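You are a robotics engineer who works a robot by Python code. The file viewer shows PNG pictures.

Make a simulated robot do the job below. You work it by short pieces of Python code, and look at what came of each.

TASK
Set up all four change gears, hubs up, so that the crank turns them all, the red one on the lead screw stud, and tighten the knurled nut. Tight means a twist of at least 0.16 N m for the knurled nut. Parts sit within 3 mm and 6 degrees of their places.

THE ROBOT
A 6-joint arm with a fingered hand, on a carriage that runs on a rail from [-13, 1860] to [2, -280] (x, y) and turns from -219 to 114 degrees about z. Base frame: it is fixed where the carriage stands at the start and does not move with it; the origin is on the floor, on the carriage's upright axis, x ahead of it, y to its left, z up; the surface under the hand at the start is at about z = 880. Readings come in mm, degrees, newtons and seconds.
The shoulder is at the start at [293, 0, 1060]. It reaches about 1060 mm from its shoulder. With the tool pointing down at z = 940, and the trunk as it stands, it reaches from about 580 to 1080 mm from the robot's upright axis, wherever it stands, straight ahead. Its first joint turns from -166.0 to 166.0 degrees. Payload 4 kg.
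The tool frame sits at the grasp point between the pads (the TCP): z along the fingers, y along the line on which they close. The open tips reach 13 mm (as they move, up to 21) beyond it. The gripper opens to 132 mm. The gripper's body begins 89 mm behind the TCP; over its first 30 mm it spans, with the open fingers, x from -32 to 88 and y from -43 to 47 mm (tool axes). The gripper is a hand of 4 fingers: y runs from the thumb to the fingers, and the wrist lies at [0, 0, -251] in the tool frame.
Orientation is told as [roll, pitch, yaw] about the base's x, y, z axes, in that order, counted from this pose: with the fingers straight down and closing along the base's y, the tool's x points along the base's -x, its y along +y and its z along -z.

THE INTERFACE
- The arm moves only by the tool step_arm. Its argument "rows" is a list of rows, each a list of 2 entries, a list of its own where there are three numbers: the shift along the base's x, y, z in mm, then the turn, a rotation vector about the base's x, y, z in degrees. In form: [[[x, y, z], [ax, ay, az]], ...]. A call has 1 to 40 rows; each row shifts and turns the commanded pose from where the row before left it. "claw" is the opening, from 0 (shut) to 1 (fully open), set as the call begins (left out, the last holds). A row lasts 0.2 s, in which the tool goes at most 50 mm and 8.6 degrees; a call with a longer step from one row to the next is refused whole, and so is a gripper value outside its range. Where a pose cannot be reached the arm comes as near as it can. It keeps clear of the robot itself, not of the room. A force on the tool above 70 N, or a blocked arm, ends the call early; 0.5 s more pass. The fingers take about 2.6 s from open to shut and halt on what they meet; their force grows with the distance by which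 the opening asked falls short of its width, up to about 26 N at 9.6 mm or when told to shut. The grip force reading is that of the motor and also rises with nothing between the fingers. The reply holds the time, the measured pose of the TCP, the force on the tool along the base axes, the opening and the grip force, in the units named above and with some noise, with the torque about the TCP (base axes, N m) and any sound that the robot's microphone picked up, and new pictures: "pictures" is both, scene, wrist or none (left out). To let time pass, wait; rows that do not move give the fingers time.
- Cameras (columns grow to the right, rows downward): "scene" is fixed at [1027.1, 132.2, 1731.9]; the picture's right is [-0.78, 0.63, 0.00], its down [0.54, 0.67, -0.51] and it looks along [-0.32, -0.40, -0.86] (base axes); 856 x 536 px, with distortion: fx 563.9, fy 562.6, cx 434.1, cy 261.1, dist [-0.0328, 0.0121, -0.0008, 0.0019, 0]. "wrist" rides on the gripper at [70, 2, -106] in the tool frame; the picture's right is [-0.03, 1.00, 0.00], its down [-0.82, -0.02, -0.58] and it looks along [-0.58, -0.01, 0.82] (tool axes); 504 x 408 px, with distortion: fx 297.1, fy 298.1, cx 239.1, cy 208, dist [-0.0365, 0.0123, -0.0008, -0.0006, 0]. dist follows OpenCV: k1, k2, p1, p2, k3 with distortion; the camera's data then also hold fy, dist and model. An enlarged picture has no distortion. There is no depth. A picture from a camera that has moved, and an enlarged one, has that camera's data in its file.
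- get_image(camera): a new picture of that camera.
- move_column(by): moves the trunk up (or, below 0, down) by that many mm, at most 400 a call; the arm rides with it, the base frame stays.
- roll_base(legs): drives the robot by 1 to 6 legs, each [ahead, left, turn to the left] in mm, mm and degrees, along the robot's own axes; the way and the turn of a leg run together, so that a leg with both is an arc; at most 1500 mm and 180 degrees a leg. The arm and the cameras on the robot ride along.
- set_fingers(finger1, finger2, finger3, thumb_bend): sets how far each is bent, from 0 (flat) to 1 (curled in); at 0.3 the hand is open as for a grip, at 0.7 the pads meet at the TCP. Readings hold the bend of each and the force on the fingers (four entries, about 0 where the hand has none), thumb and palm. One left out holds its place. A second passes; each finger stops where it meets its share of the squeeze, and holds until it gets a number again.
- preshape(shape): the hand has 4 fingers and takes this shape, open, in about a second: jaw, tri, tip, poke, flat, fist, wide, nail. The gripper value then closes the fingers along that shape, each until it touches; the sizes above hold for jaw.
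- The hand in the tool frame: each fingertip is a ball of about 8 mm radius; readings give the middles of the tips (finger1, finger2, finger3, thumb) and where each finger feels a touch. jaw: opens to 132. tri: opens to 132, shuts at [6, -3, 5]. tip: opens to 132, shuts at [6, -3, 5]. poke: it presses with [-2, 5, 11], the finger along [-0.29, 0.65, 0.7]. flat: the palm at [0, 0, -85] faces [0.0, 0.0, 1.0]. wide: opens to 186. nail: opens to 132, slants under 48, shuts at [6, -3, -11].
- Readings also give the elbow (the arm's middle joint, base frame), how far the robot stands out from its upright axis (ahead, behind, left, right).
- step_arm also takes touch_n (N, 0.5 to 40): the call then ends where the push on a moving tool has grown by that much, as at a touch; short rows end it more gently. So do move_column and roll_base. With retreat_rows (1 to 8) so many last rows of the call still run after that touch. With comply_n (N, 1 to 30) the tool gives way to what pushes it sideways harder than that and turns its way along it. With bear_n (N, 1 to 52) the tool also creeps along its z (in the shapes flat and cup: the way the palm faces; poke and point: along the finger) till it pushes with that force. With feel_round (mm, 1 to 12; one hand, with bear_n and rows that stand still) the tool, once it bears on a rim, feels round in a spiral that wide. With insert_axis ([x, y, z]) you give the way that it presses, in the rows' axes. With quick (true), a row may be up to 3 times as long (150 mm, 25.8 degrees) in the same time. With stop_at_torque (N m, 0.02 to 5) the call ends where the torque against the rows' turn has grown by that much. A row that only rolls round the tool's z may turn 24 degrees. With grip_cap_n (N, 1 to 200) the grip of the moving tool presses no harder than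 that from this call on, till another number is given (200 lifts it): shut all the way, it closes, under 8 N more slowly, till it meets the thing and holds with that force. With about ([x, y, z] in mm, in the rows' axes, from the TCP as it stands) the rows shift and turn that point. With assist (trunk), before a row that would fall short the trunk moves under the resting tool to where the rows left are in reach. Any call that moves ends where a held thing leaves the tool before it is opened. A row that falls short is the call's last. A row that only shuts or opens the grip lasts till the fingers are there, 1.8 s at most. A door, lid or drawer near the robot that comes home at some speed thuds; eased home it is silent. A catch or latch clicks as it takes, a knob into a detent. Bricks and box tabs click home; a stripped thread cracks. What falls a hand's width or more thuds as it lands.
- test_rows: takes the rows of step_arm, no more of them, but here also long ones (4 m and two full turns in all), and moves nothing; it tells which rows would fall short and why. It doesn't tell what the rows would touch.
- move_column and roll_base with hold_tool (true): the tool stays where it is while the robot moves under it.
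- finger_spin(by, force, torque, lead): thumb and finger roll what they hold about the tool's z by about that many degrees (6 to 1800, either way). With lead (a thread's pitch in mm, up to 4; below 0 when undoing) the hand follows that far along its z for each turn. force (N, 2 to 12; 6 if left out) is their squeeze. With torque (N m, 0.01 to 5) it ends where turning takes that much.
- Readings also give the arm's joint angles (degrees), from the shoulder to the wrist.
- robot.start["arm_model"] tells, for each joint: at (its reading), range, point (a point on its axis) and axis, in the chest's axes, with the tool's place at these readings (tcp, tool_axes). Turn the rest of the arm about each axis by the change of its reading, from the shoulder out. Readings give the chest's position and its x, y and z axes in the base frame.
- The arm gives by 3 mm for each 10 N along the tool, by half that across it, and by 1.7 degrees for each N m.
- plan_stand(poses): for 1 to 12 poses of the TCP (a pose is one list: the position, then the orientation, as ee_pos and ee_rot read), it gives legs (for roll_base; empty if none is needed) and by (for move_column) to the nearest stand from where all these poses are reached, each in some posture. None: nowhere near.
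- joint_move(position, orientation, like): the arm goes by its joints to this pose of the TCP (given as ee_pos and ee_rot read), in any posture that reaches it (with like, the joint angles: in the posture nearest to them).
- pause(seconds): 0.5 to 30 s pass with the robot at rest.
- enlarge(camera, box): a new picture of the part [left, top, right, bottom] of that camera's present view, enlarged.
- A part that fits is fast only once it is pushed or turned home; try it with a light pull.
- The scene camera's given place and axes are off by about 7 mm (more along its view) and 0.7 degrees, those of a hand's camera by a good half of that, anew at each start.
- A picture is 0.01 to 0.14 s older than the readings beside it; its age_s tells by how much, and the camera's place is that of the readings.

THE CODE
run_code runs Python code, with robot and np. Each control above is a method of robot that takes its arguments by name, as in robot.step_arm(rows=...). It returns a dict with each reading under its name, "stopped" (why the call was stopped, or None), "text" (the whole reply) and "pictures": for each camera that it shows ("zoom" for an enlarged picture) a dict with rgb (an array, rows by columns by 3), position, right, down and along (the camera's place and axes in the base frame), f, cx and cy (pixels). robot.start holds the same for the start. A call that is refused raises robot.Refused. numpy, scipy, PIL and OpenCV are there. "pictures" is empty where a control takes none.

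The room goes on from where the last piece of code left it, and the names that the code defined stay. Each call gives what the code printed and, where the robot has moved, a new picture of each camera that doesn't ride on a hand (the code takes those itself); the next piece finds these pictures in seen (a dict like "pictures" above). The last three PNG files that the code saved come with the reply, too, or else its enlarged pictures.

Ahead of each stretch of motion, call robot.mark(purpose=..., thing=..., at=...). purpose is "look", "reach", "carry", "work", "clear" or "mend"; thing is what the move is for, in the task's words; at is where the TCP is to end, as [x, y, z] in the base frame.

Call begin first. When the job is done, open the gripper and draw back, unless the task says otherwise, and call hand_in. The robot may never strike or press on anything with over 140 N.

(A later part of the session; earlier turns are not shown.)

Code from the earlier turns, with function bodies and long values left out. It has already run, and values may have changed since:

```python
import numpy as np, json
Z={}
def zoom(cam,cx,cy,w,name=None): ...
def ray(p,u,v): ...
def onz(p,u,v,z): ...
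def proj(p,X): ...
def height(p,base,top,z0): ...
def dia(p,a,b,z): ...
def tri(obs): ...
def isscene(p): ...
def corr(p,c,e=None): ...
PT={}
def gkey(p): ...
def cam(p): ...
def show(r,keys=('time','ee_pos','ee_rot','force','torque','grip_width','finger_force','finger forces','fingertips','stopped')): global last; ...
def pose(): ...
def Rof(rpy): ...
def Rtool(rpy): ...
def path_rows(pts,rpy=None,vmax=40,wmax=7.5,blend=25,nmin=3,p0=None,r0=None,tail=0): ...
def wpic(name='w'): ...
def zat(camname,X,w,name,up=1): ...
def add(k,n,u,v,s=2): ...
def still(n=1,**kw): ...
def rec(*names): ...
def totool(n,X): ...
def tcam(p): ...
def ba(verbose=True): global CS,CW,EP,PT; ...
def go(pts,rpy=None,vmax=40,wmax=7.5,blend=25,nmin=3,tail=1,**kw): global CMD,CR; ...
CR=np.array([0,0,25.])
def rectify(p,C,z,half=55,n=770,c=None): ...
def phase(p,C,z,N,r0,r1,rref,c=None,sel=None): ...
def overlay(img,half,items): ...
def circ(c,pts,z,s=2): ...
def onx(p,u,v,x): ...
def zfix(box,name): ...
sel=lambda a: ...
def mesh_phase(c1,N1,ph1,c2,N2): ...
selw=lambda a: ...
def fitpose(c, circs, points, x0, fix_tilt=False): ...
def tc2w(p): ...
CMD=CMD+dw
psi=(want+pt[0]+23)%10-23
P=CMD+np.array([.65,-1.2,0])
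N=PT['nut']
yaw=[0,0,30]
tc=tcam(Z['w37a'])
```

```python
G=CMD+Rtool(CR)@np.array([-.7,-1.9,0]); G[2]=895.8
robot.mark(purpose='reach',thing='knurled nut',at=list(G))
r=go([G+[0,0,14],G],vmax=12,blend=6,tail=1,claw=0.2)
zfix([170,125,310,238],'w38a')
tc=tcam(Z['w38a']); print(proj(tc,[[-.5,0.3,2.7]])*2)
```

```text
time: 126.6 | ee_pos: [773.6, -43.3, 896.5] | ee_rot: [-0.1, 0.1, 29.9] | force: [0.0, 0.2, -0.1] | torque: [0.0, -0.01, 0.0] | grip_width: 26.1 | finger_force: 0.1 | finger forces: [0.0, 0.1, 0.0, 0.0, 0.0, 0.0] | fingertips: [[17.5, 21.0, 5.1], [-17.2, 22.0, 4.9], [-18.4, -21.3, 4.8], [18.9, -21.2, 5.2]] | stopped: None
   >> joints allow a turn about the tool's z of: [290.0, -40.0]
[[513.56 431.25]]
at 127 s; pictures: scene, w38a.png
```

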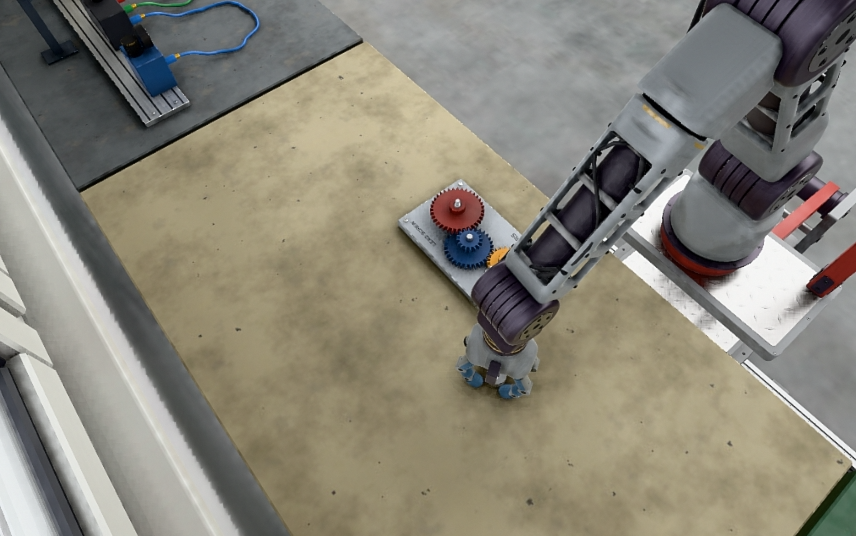

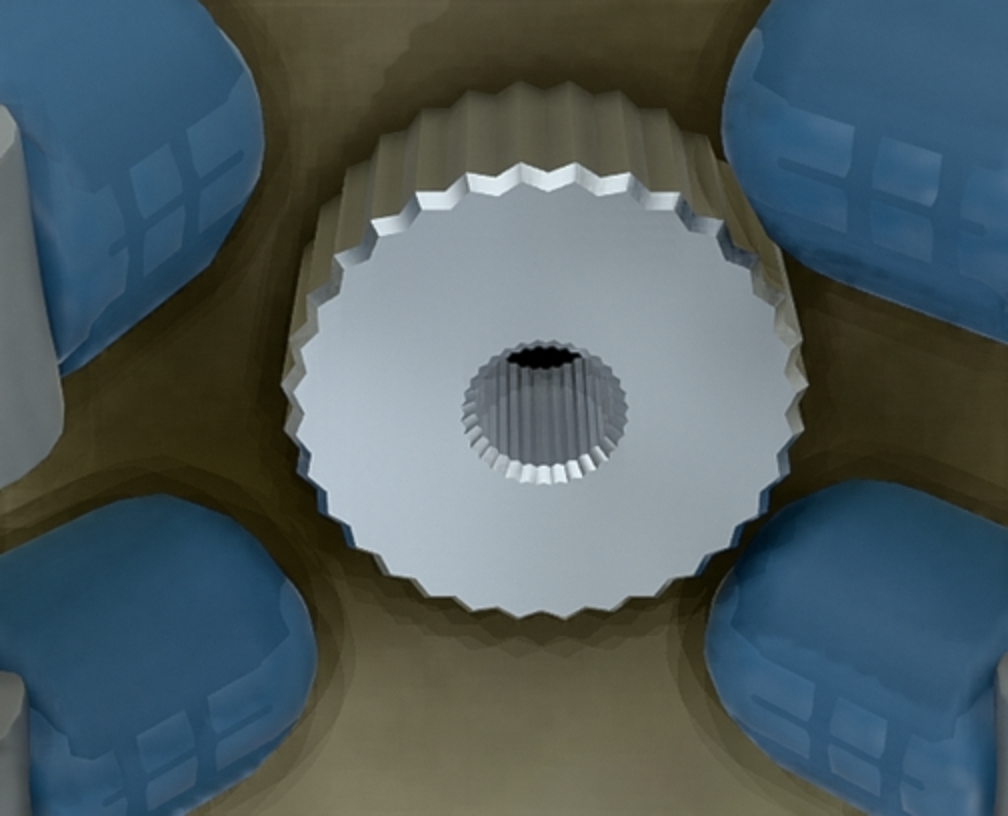

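```python
outer=[(281,388),(808,385),(522,162),(574,162),(518,619),(565,619)]
zs=np.arange(-1,8,.05); zb=zs[np.argmin([abs(circ(tc,outer,z)[1]-16) for z in zs])]; hc,_=circ(tc,outer,zb); print(zb-.7,hc)
dw=Rtool(CR)@np.array([hc[0]+.5,hc[1]-.3,0]); print(dw)
r=show(robot.step_arm(rows=[[list(dw),[0,0,0]]]+[[[0,0,0],[0,0,0]]]*6,claw=0,grip_cap_n=20)); CMD=CMD+dw
wpic('w39'); zfix([170,125,310,238],'w39a');
```

```text
2.900000000000004 [0.68 2.17 3.6 ]
[-1.96  1.02  0.  ]
time: 128.4 | ee_pos: [773.3, -41.8, 895.8] | ee_rot: [-0.1, 0.1, 29.9] | force: [-0.2, -0.1, 0.7] | torque: [-0.01, 0.03, -0.03] | grip_width: 4.8 | finger_force: 14.4 | finger forces: [24.8, 15.5, 21.8, 0.1, 16.7, 0.1] | fingertips: [[17.0, 7.4, 3.5], [-18.1, 6.5, 3.1], [-18.0, -11.6, 4.0], [19.7, 0.0, -0.2]] | stopped: None
   >> mean force: [0.04, -0.19, 0.11] / touch: [[14.8, 5.7, 7.3], [-14.0, 3.7, 6.0], [-13.5, -7.9, 6.0], [17.2, -2.1, 4.1]] / joints allow a turn about the tool's z of: [290.0, -40.0]
at 128 s; pictures: scene, w39.png, w39a.png
```

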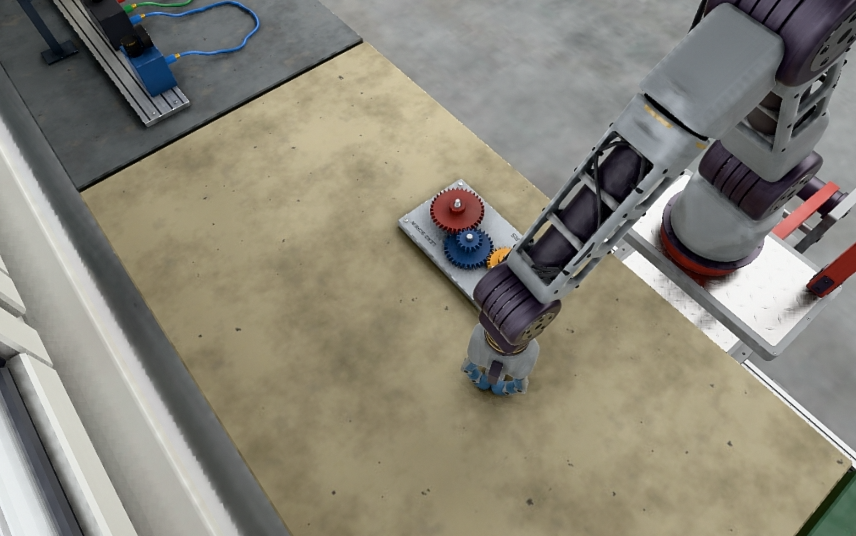

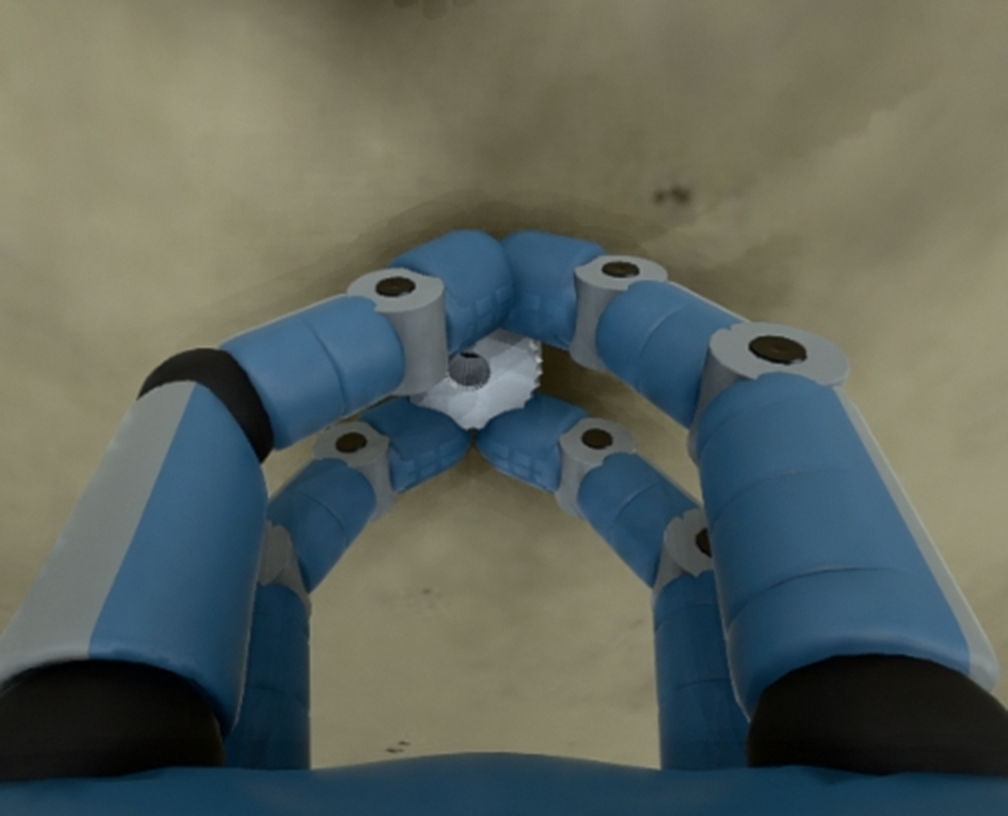

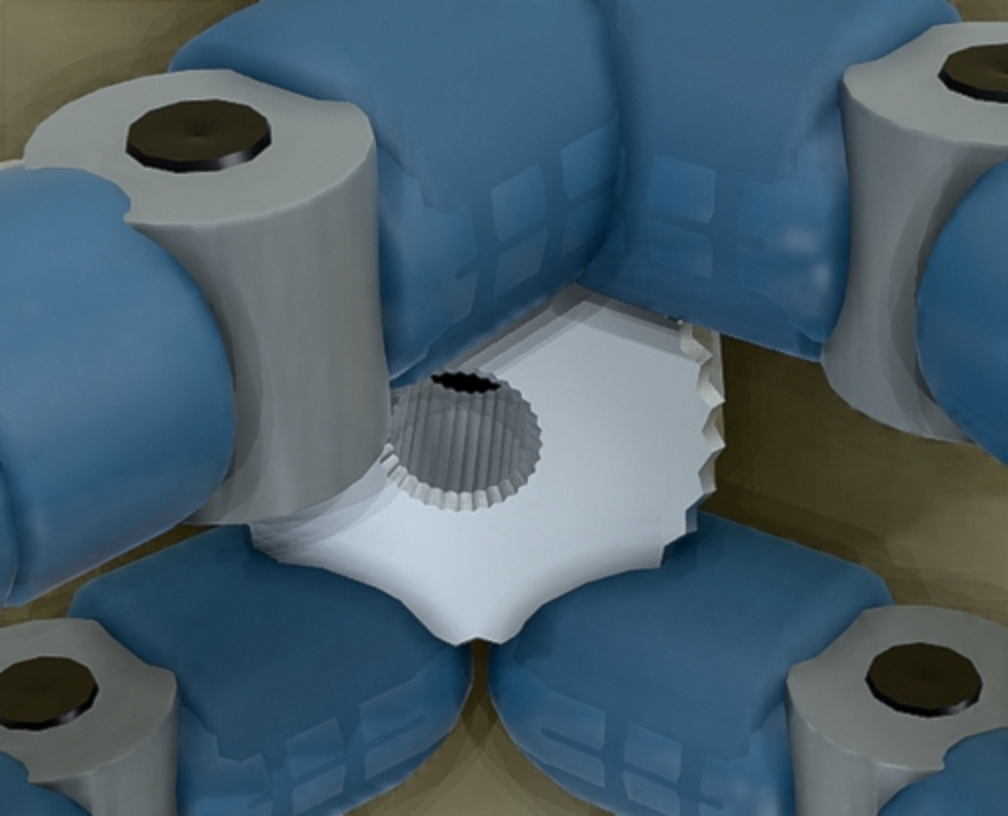

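```python
robot.mark(purpose='mend',thing='knurled nut',at=list(CMD))
r=still(2,claw=0.2)
wpic('w40'); zfix([170,125,310,238],'w40a');
```

```text
time: 130.0 | ee_pos: [773.2, -41.7, 896.3] | ee_rot: [-0.1, 0.1, 29.9] | force: [0.2, -0.2, 0.1] | torque: [0.01, -0.01, -0.01] | grip_width: 19.0 | finger_force: 4.5 | finger forces: [2.9, 0.1, 10.5, 0.0, 8.0, 0.0] | fingertips: [[17.3, 9.5, 0.6], [-18.1, 5.9, 0.1], [-17.8, -7.6, 0.7], [20.4, -12.3, 1.6]] | stopped: None
   >> mean force: [-0.39, 0.21, 0.9] / touch: [[13.3, 5.1, 0.6], -, [-13.2, -7.8, 3.1], [18.0, -11.5, 1.7]] / joints allow a turn about the tool's z of: [290.0, -40.0]
at 130 s; pictures: scene, w40.png, w40a.png
```

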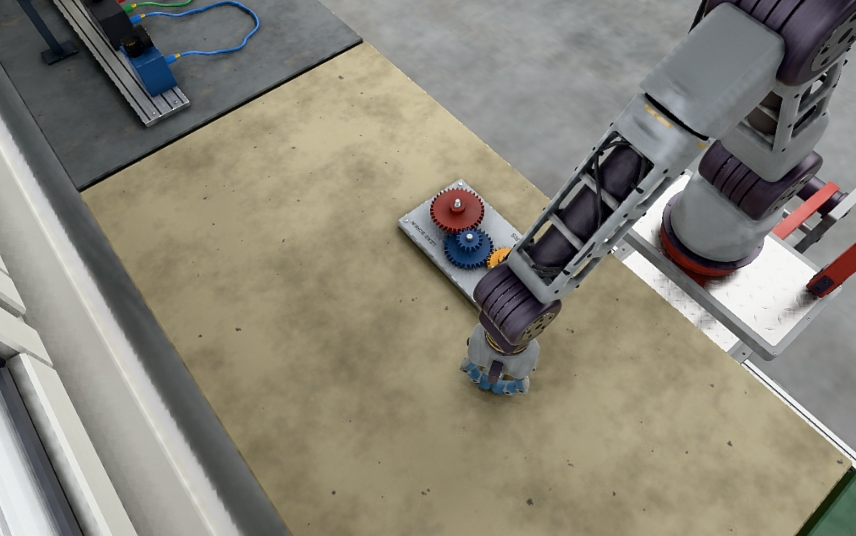

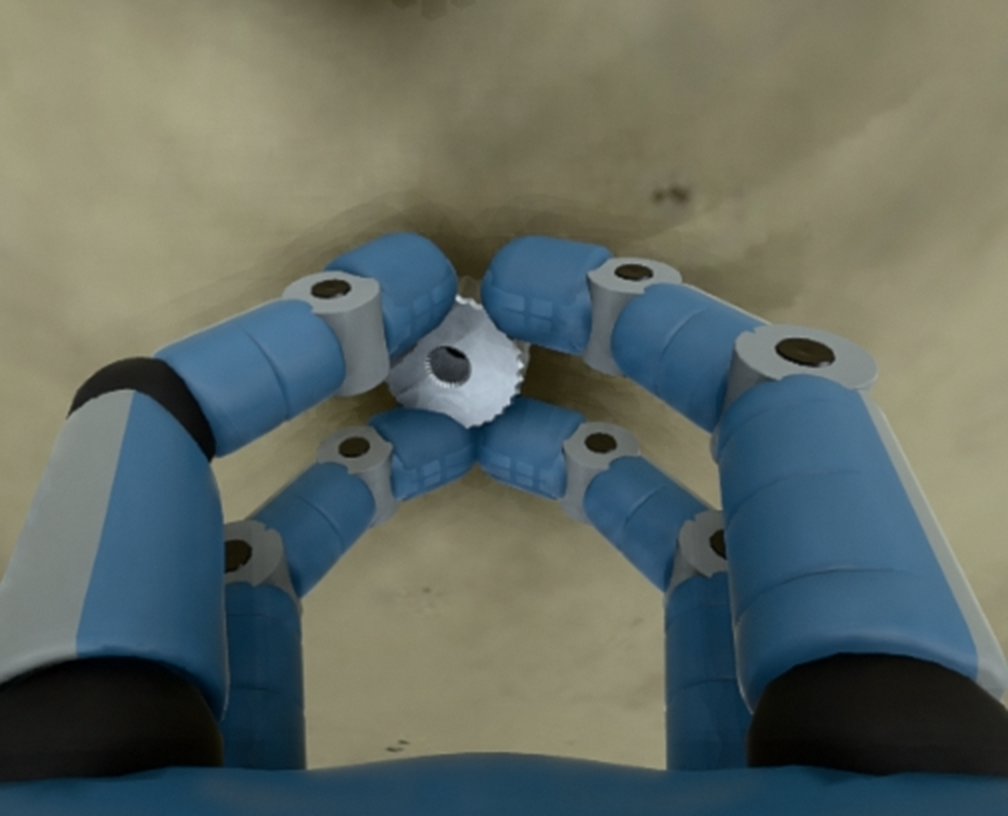

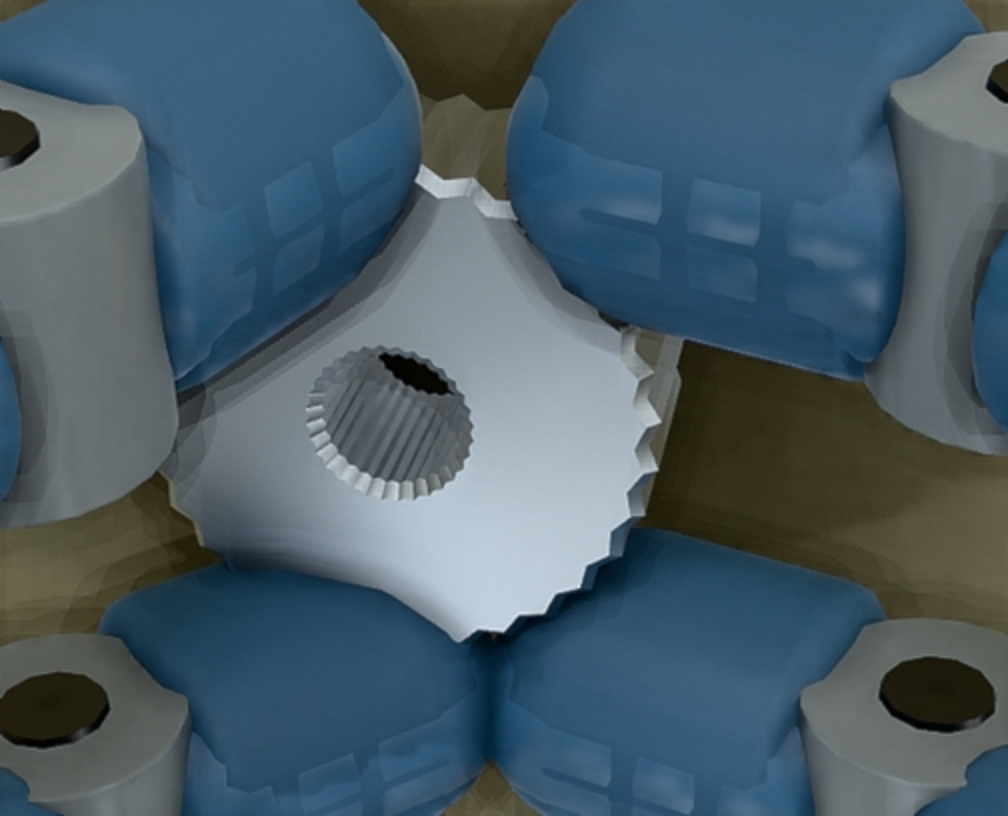

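```python
r=still(3,claw=0.3)
print(r['bend'])
wpic('w41'); zfix([160,115,320,245],'w41a');
```

```text
time: 131.7 | ee_pos: [773.2, -41.7, 896.3] | ee_rot: [-0.1, 0.1, 29.9] | force: [1.0, -1.2, 0.5] | torque: [0.03, -0.02, -0.02] | grip_width: 26.5 | finger_force: 2.8 | finger forces: [0.0, 0.0, 5.9, 0.0, 5.6, 0.0] | fingertips: [[18.3, 9.5, 1.7], [-17.7, 10.6, 0.5], [-18.2, -11.0, 0.9], [18.6, -19.1, 2.6]] | stopped: None
   >> mean force: [-0.27, 0.47, 1.07] / touch: [-, -, [-13.3, -13.1, 2.3], [16.7, -18.0, 2.5]] / joints allow a turn about the tool's z of: [290.0, -40.0]
[0.7, 0.7, 0.7, 0.61]
at 132 s; pictures: scene, w41.png, w41a.png
```

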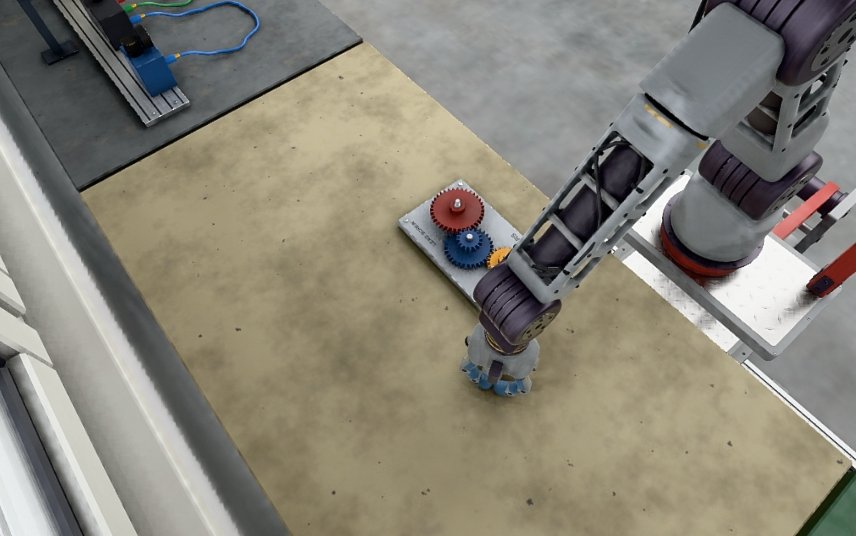

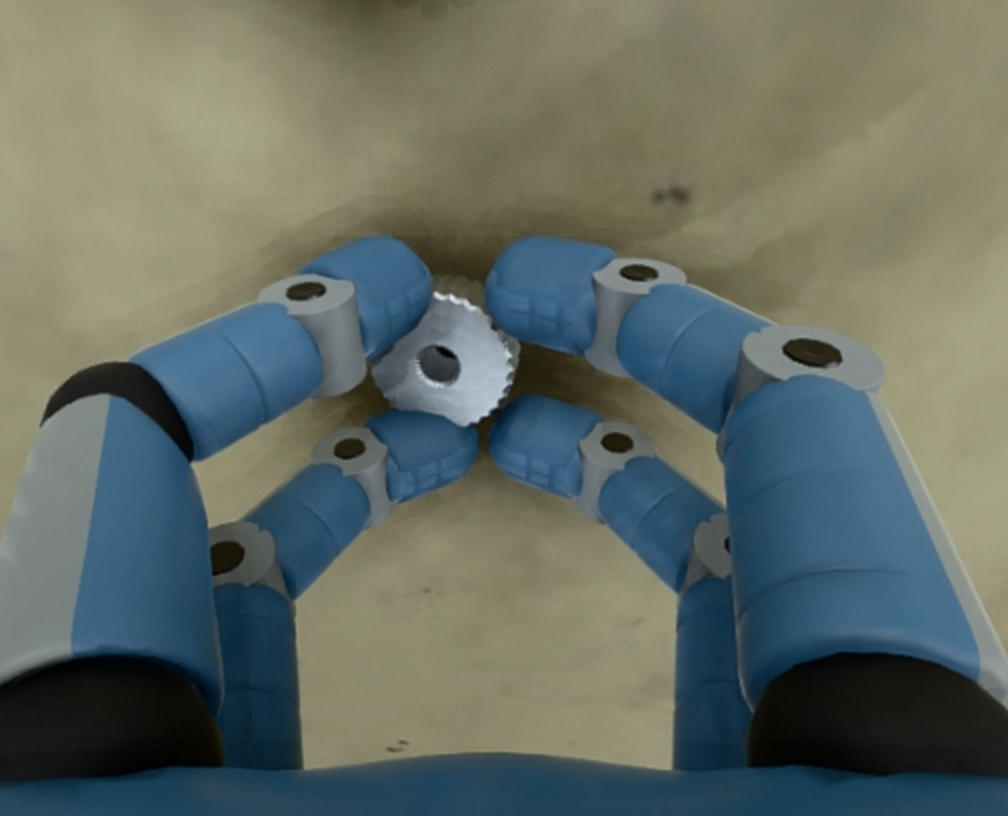

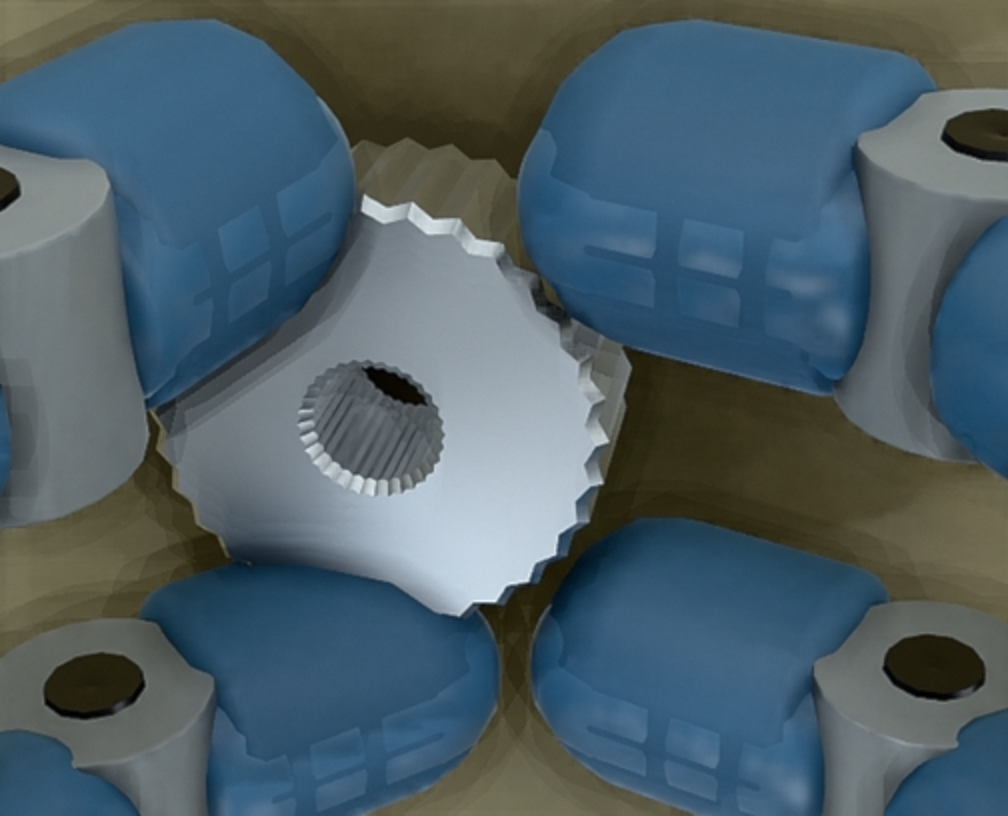

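```python
r=show(robot.set_fingers(finger1=0.58,finger2=0.58,thumb_bend=0.5)); print(r['bend'])
wpic('w42'); zfix([140,105,340,267],'w42a');
```

```text
time: 133.1 | ee_pos: [772.5, -41.3, 897.6] | ee_rot: [-0.1, 0.1, 29.9] | force: [-0.1, -1.2, -0.4] | torque: [0.01, -0.01, 0.01] | grip_width: 49.7 | finger_force: 0.5 | finger forces: [0.0, 0.1, 0.2, 0.0, 0.4, 0.0] | fingertips: [[18.0, 29.6, 5.1], [-18.0, 29.3, 6.2], [-18.2, -19.7, 4.1], [19.0, -35.9, 3.8]] | stopped: None
   >> mean force: [0.06, -0.15, 0.1] / touch: [-, -, -, [15.2, -30.2, 3.4]]
[0.57, 0.57, 0.64, 0.51]
at 133 s; pictures: scene, w42.png, w42a.png
```

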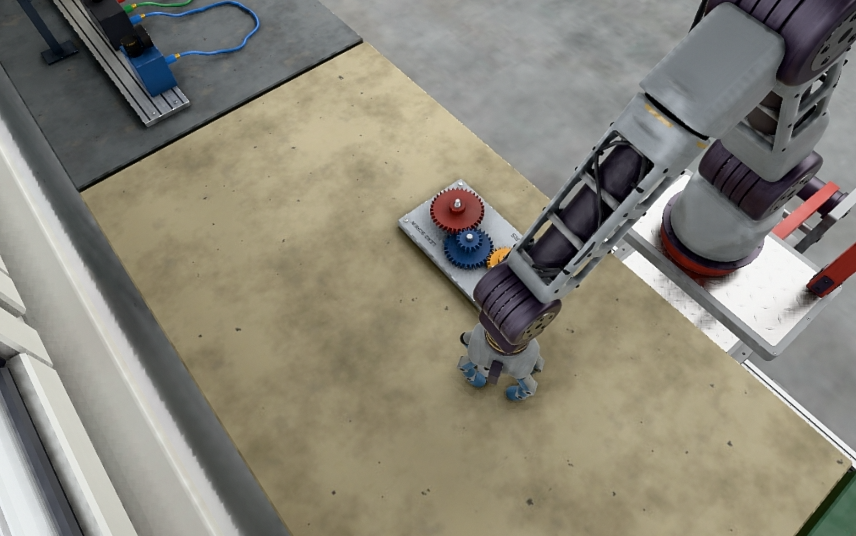

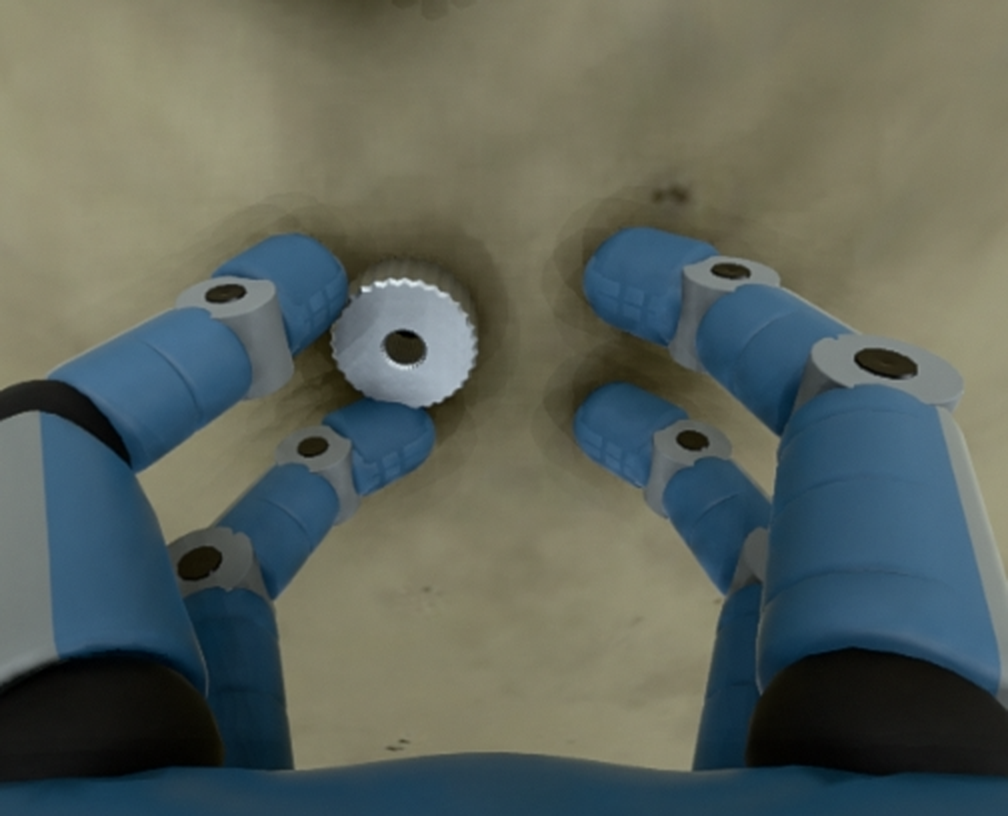

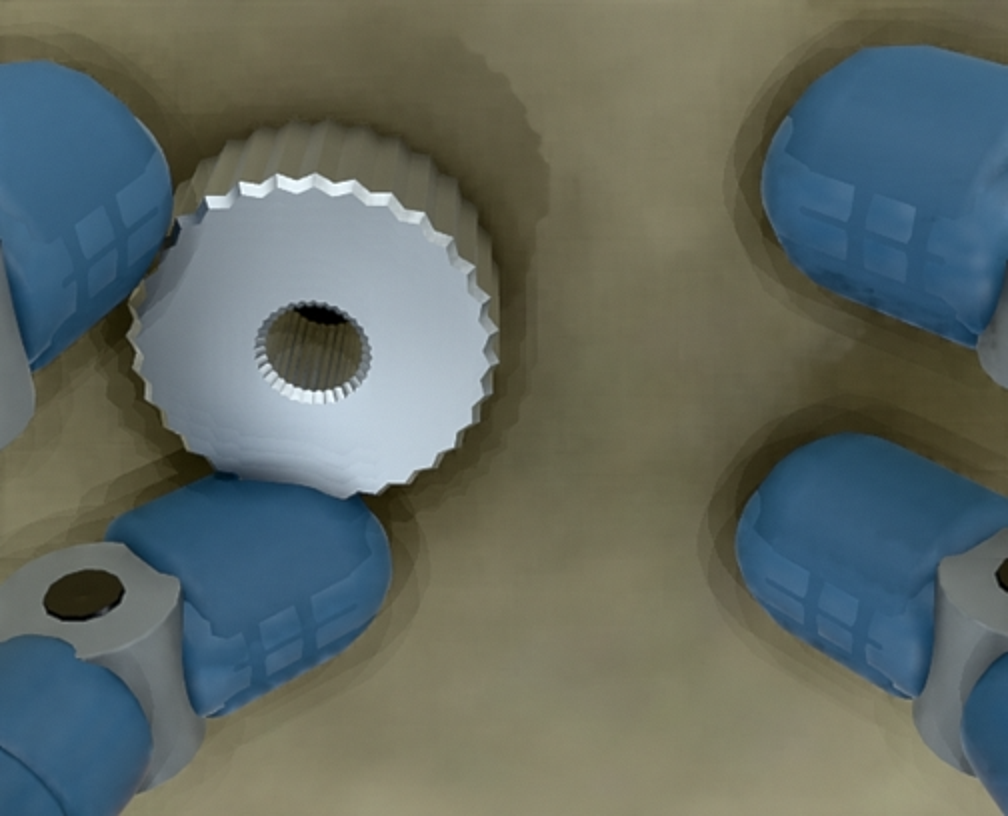

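```python
tc=tcam(Z['w42a'])
hc,R=circ(tc,[(254,352),(372,352),(310,300),(316,404)],2.9); print(hc,R)
Rt=Rtool(CR); d=np.array([hc[0]+.5,hc[1]-.3,0])
G=CMD+Rt@d
robot.mark(purpose='mend',thing='knurled nut',at=list(G))
r=go([CMD+Rt@np.array([0,-9,0]),G],vmax=7,blend=4,tail=2)
wpic('w43'); zfix([170,125,310,238],'w43a'); print(proj(tcam(Z['w43a']),[[-.5,0.3,2.9]])*2)
```

```text
[  4.71 -16.48   2.9 ] 5.037919165533096
time: 134.6 | ee_pos: [776.0, -59.2, 896.8] | ee_rot: [-0.1, 0.1, 29.9] | force: [0.1, -0.4, 0.5] | torque: [-0.01, -0.01, -0.02] | grip_width: 54.8 | finger_force: 0.1 | finger forces: [0.1, 0.0, 0.0, 0.0, 0.0, 0.1] | fingertips: [[18.0, 29.6, 5.1], [-18.0, 29.3, 6.2], [-18.2, -19.7, 4.1], [18.8, -41.2, 6.4]] | stopped: None
   >> mean force: [-0.16, 0.12, -0.21] / joints allow a turn about the tool's z of: [300.0, -40.0]
[[513.53 429.57]]
at 135 s; pictures: scene, w43.png, w43a.png
```

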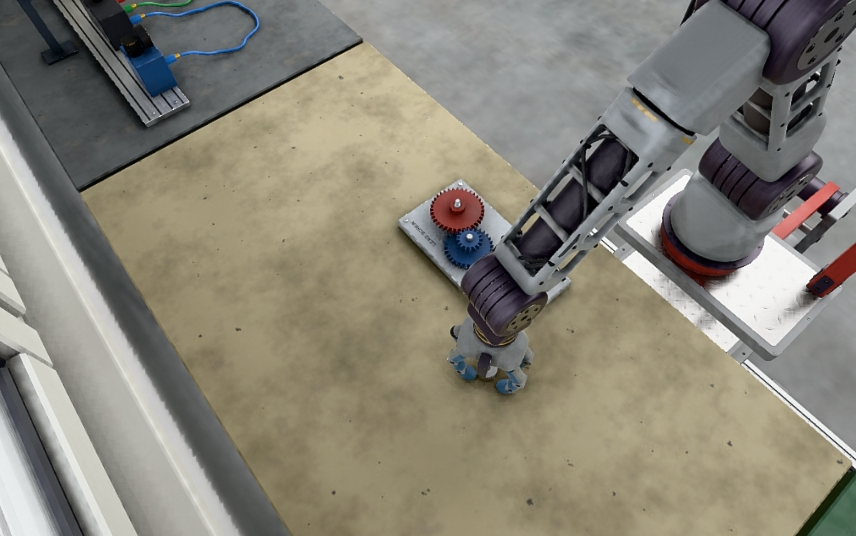

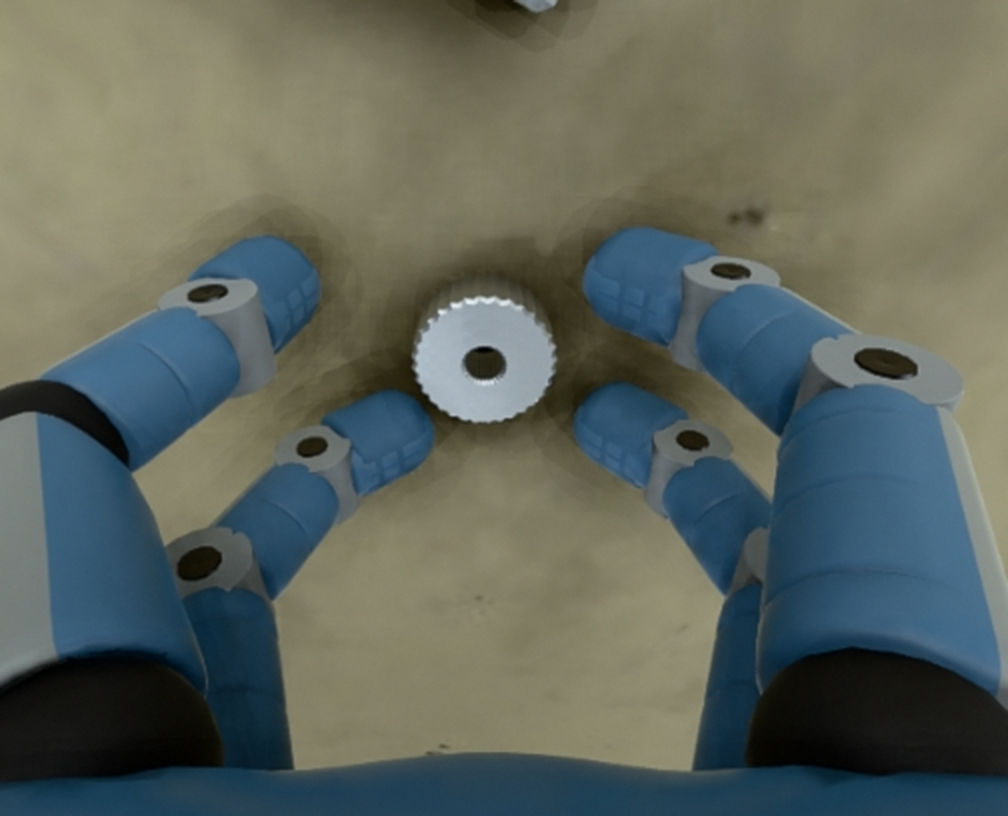

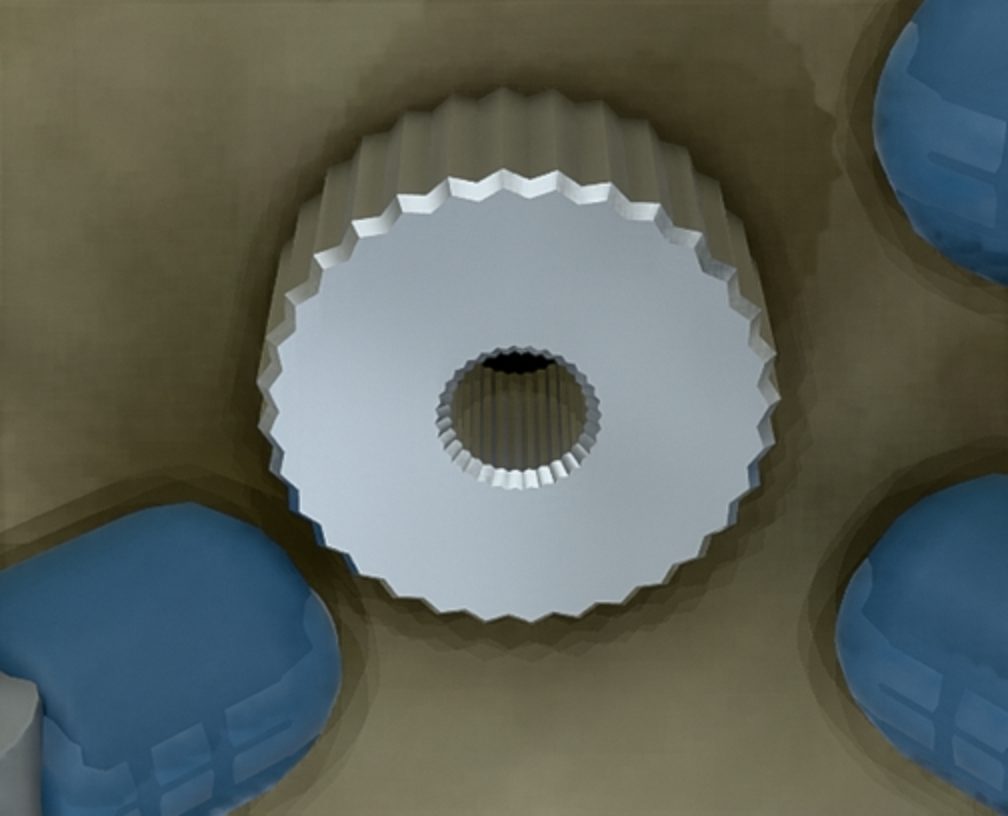

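```python
tc=tcam(Z['w43a']); outer=[(257,384),(780,400),(504,169),(557,170),(488,621),(535,623)]
zs=np.arange(-1,8,.05); zb=zs[np.argmin([abs(circ(tc,outer,z)[1]-16) for z in zs])]; hc,_=circ(tc,outer,zb); print(zb-.7,hc)
dz=-np.clip(zb-.7-2.7,0,1.6)
r=go([CMD+[0,0,dz]],nmin=1,tail=0)
def fingers(b): return show(robot.set_fingers(finger1=b,finger2=b,finger3=b,thumb_bend=b))
r=fingers(0.68); print(r['bend'])
wpic('w44'); zfix([170,125,310,238],'w44a');
```

```text
3.5500000000000043 [0.   0.58 4.25]
time: 135.2 | ee_pos: [776.2, -58.1, 895.0] | ee_rot: [-0.1, 0.1, 29.9] | force: [0.1, -0.7, -0.6] | torque: [0.0, -0.01, -0.02] | grip_width: 55.2 | finger_force: 0.1 | finger forces: [0.0, 0.0, 0.0, 0.0, 0.0, 0.0] | fingertips: [[18.0, 29.6, 5.1], [-18.0, 29.3, 6.2], [-18.2, -19.7, 4.1], [18.8, -41.2, 6.4]] | stopped: None
   >> joints allow a turn about the tool's z of: [300.0, -40.0]
time: 136.4 | ee_pos: [776.1, -58.0, 895.1] | ee_rot: [-0.1, 0.1, 29.9] | force: [0.3, 0.7, 0.5] | torque: [-0.01, -0.04, 0.01] | grip_width: 8.7 | finger_force: 4.2 | finger forces: [2.1, 2.0, 1.6, 0.0, 2.5, 0.0] | fingertips: [[17.7, 11.9, 5.1], [-17.6, 12.3, 6.2], [-18.6, -12.3, 6.0], [18.0, -11.6, 5.0]] | stopped: None
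   >> mean force: [0.2, -0.01, -0.12] / touch: [[13.9, 8.1, 6.4], [-12.5, 9.1, 6.2], [-12.5, -9.0, 5.9], [13.0, -9.0, 6.4]]
[0.68, 0.68, 0.67, 0.68]
at 136 s; pictures: scene, w44.png, w44a.png
```

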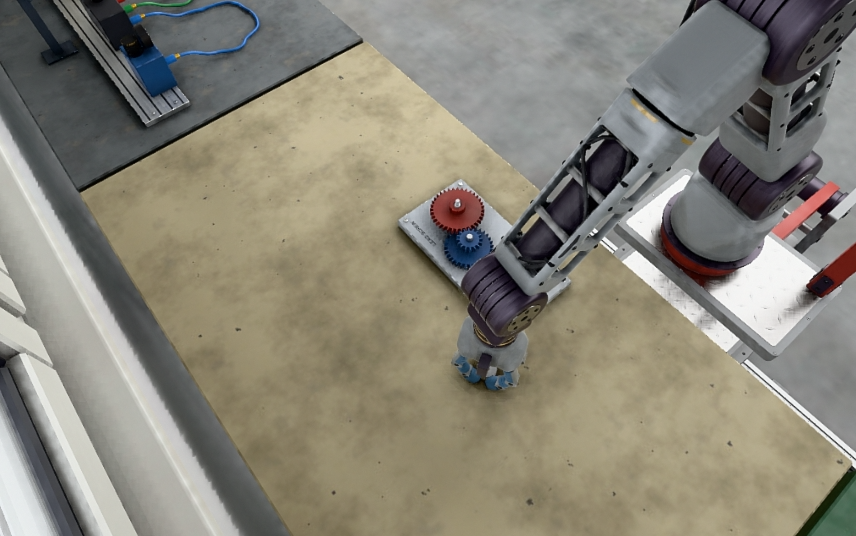

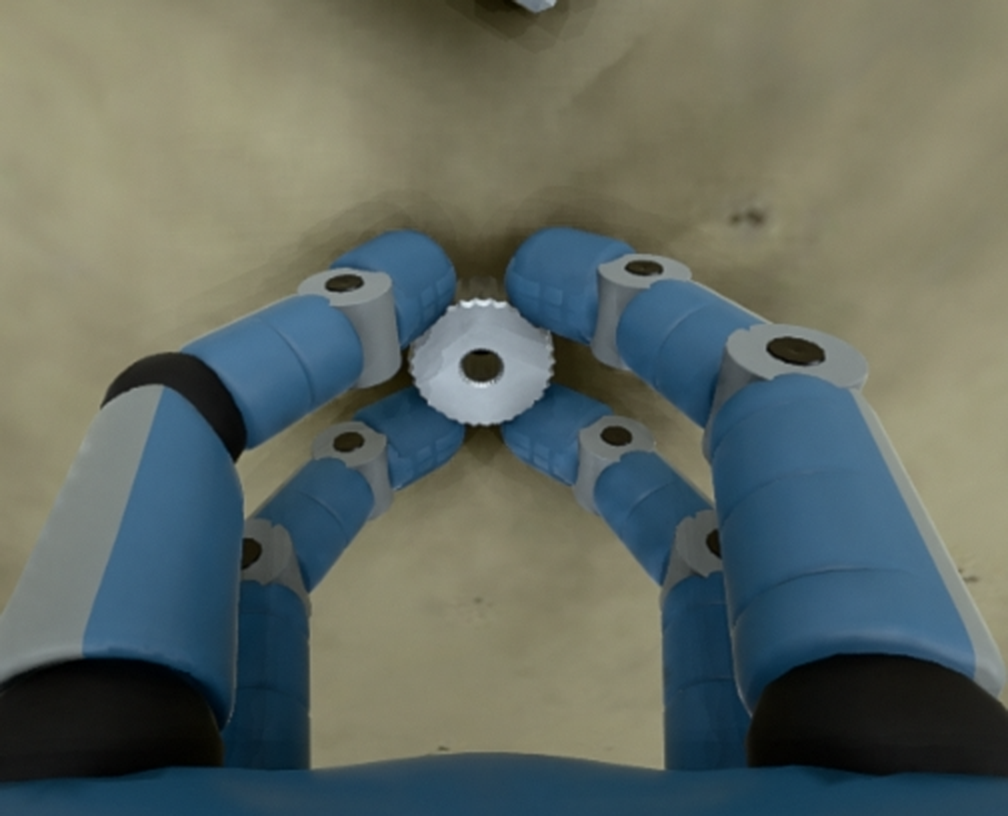

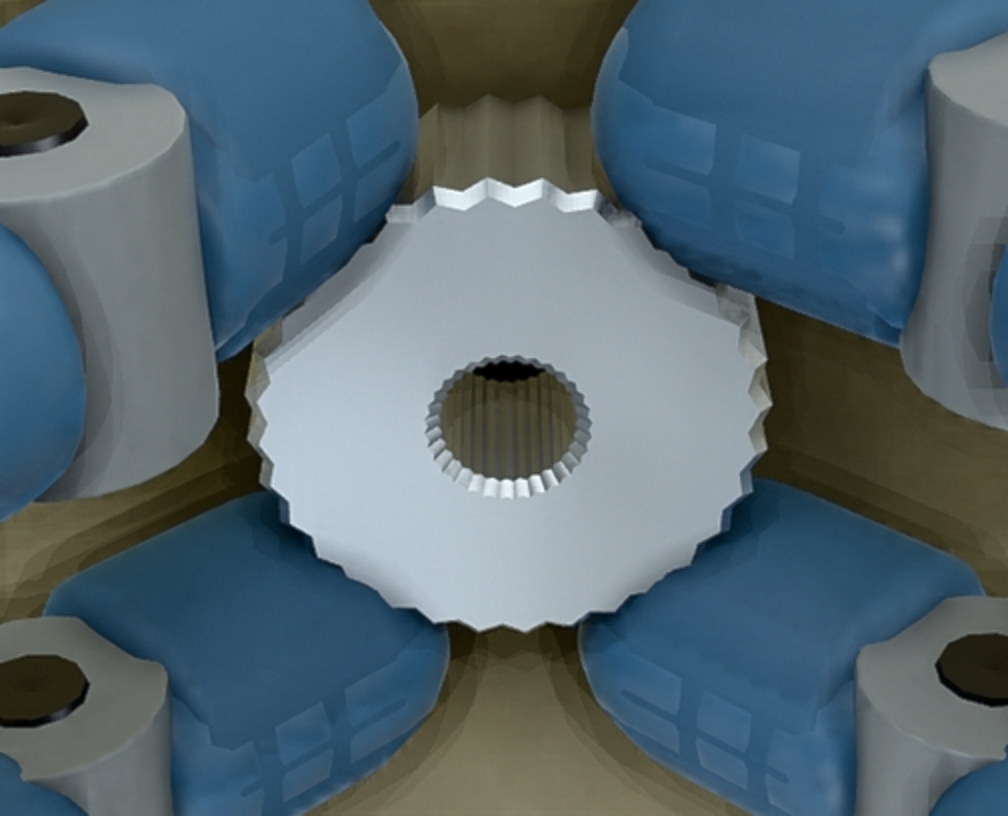

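```python
r=fingers(0.695); print(r['bend'])
zfix([170,125,310,238],'w45a');
```

```text
time: 137.4 | ee_pos: [777.4, -57.7, 896.3] | ee_rot: [-0.1, 0.0, 29.9] | force: [-0.3, 0.5, 1.5] | torque: [0.04, -0.03, -0.05] | grip_width: 0.7 | finger_force: 12.9 | finger forces: [6.2, 6.5, 7.1, 0.0, 6.6, 0.0] | fingertips: [[18.0, 10.6, 6.5], [-17.7, 11.1, 6.5], [-17.8, -9.5, 6.3], [20.1, -5.0, 5.0]] | stopped: None
   >> mean force: [0.06, -0.17, 0.9] / touch: [[13.4, 6.8, 5.8], [-13.8, 8.6, 6.9], [-14.1, -7.4, 7.4], [15.3, -3.4, 5.6]]
[0.69, 0.67, 0.68, 0.7]
at 137 s; pictures: scene, w45a.png
```

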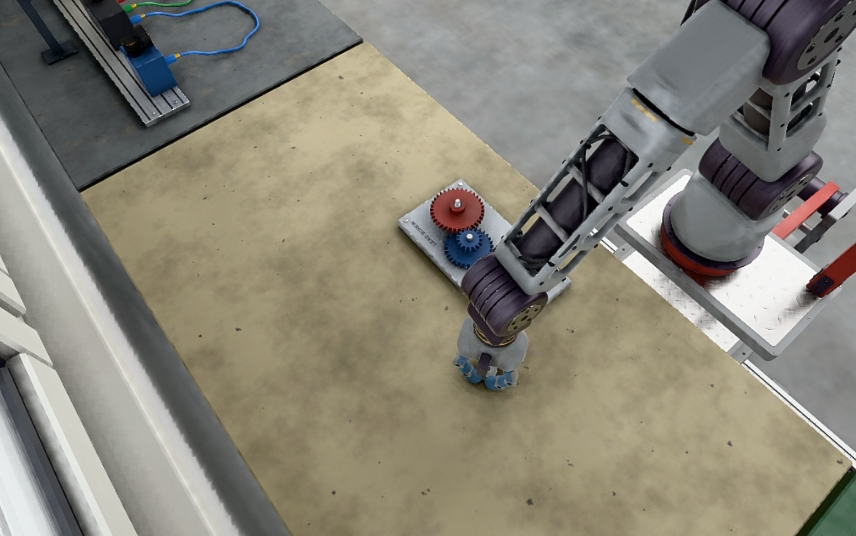

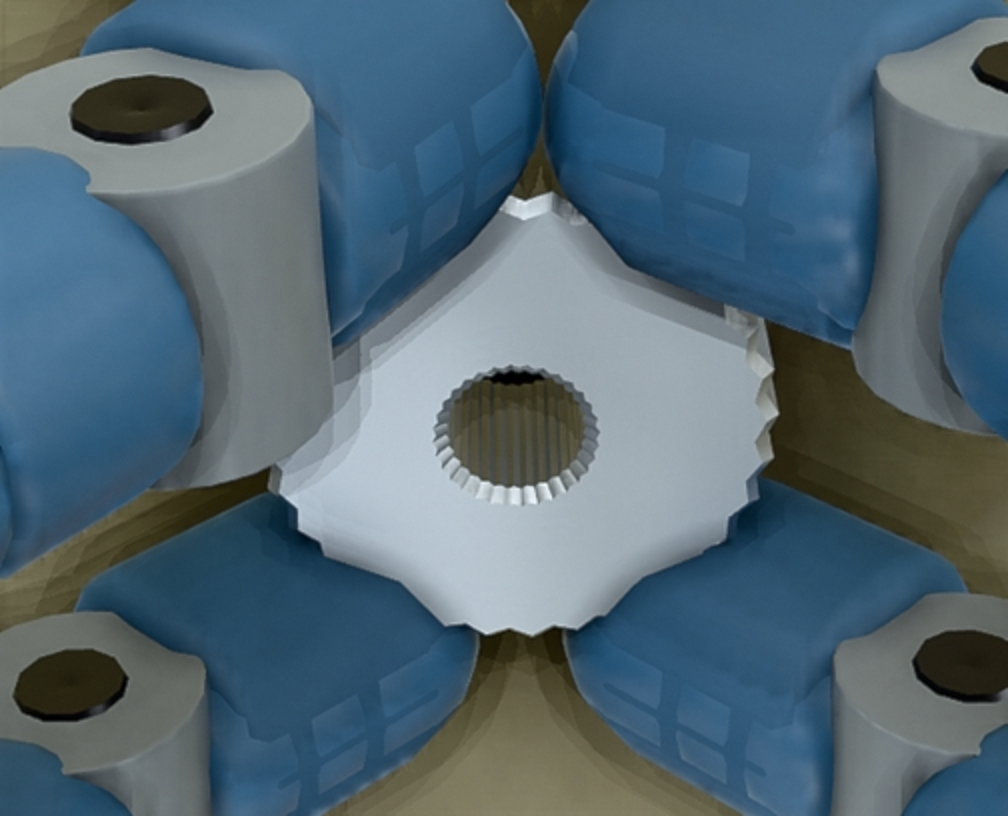

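```python
Gz=CMD[2]; print(CMD)
s4=PT['s4']
robot.mark(purpose='carry',thing='knurled nut',at=[s4[0],s4[1],966])
r=go([CMD+[0,0,8]],vmax=5,tail=1)
zfix([170,125,310,238],'w46a')
ok=min(r['finger forces'][i] for i in (0,1,2))>3
print(ok)
if ok:
    tx=Rtool(CR)[:,0]; H=np.array([s4[0],s4[1],980])-tx*30
    r=go([CMD+[-10,-22,76],H],vmax=36,blend=45,tail=2)
    wpic('w47'); zat('wrist',s4,110,'w47b'); zfix([170,125,310,238],'w47a')
    for k in ('s1','s2','s3','s4','scA','scB'): print(k,proj(cam(Z['w47']),PT[k])*2)
    print(proj(cam(Z['w47b']),s4)*2)
```

```text
[775.85 -57.99 894.95]
time: 138.5 | ee_pos: [775.4, -59.3, 904.7] | ee_rot: [-0.1, 0.1, 29.9] | force: [-1.1, -0.6, -0.7] | torque: [0.0, 0.02, 0.04] | grip_width: 12.2 | finger_force: 6.7 | finger forces: [3.9, 4.0, 3.2, 0.0, 2.6, 0.0] | fingertips: [[18.6, 11.8, 5.9], [-18.0, 10.5, 5.2], [-17.6, -10.3, 5.4], [15.9, -15.5, 7.1]] | stopped: None
   >> touch: [[13.2, 8.6, 5.5], [-12.8, 9.1, 6.2], [-13.2, -7.6, 5.3], [11.5, -10.3, 5.6]] / joints allow a turn about the tool's z of: [300.0, -40.0]
True
time: 141.2 | ee_pos: [660.0, -282.9, 982.1] | ee_rot: [-0.1, 0.2, 29.9] | force: [-0.3, 0.2, -1.6] | torque: [-0.03, -0.02, -0.01] | grip_width: 12.2 | finger_force: 7.0 | finger forces: [3.9, 4.1, 3.2, 0.0, 2.7, 0.0] | fingertips: [[18.6, 11.8, 5.9], [-18.0, 10.5, 5.2], [-17.6, -10.3, 5.4], [15.9, -15.5, 7.1]] | stopped: None
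   >> mean force: [-0.19, -0.17, -0.71] / touch: [[12.4, 9.0, 6.0], [-13.3, 8.7, 6.1], [-12.6, -5.8, 5.1], [12.3, -10.0, 6.1]] / joints allow a turn about the tool's z of: [330.0, -10.0]
s1 [[850.77 454.23]]
s2 [[818.48 352.59]]
s3 [[617.03 352.79]]
s4 [[479.08 193.52]]
scA [[ 379.83 -199.63]]
scB [[233.31 265.29]]
[[508.42 413.07]]
at 141 s; pictures: scene, w47.png, w47b.png, w47a.png
```

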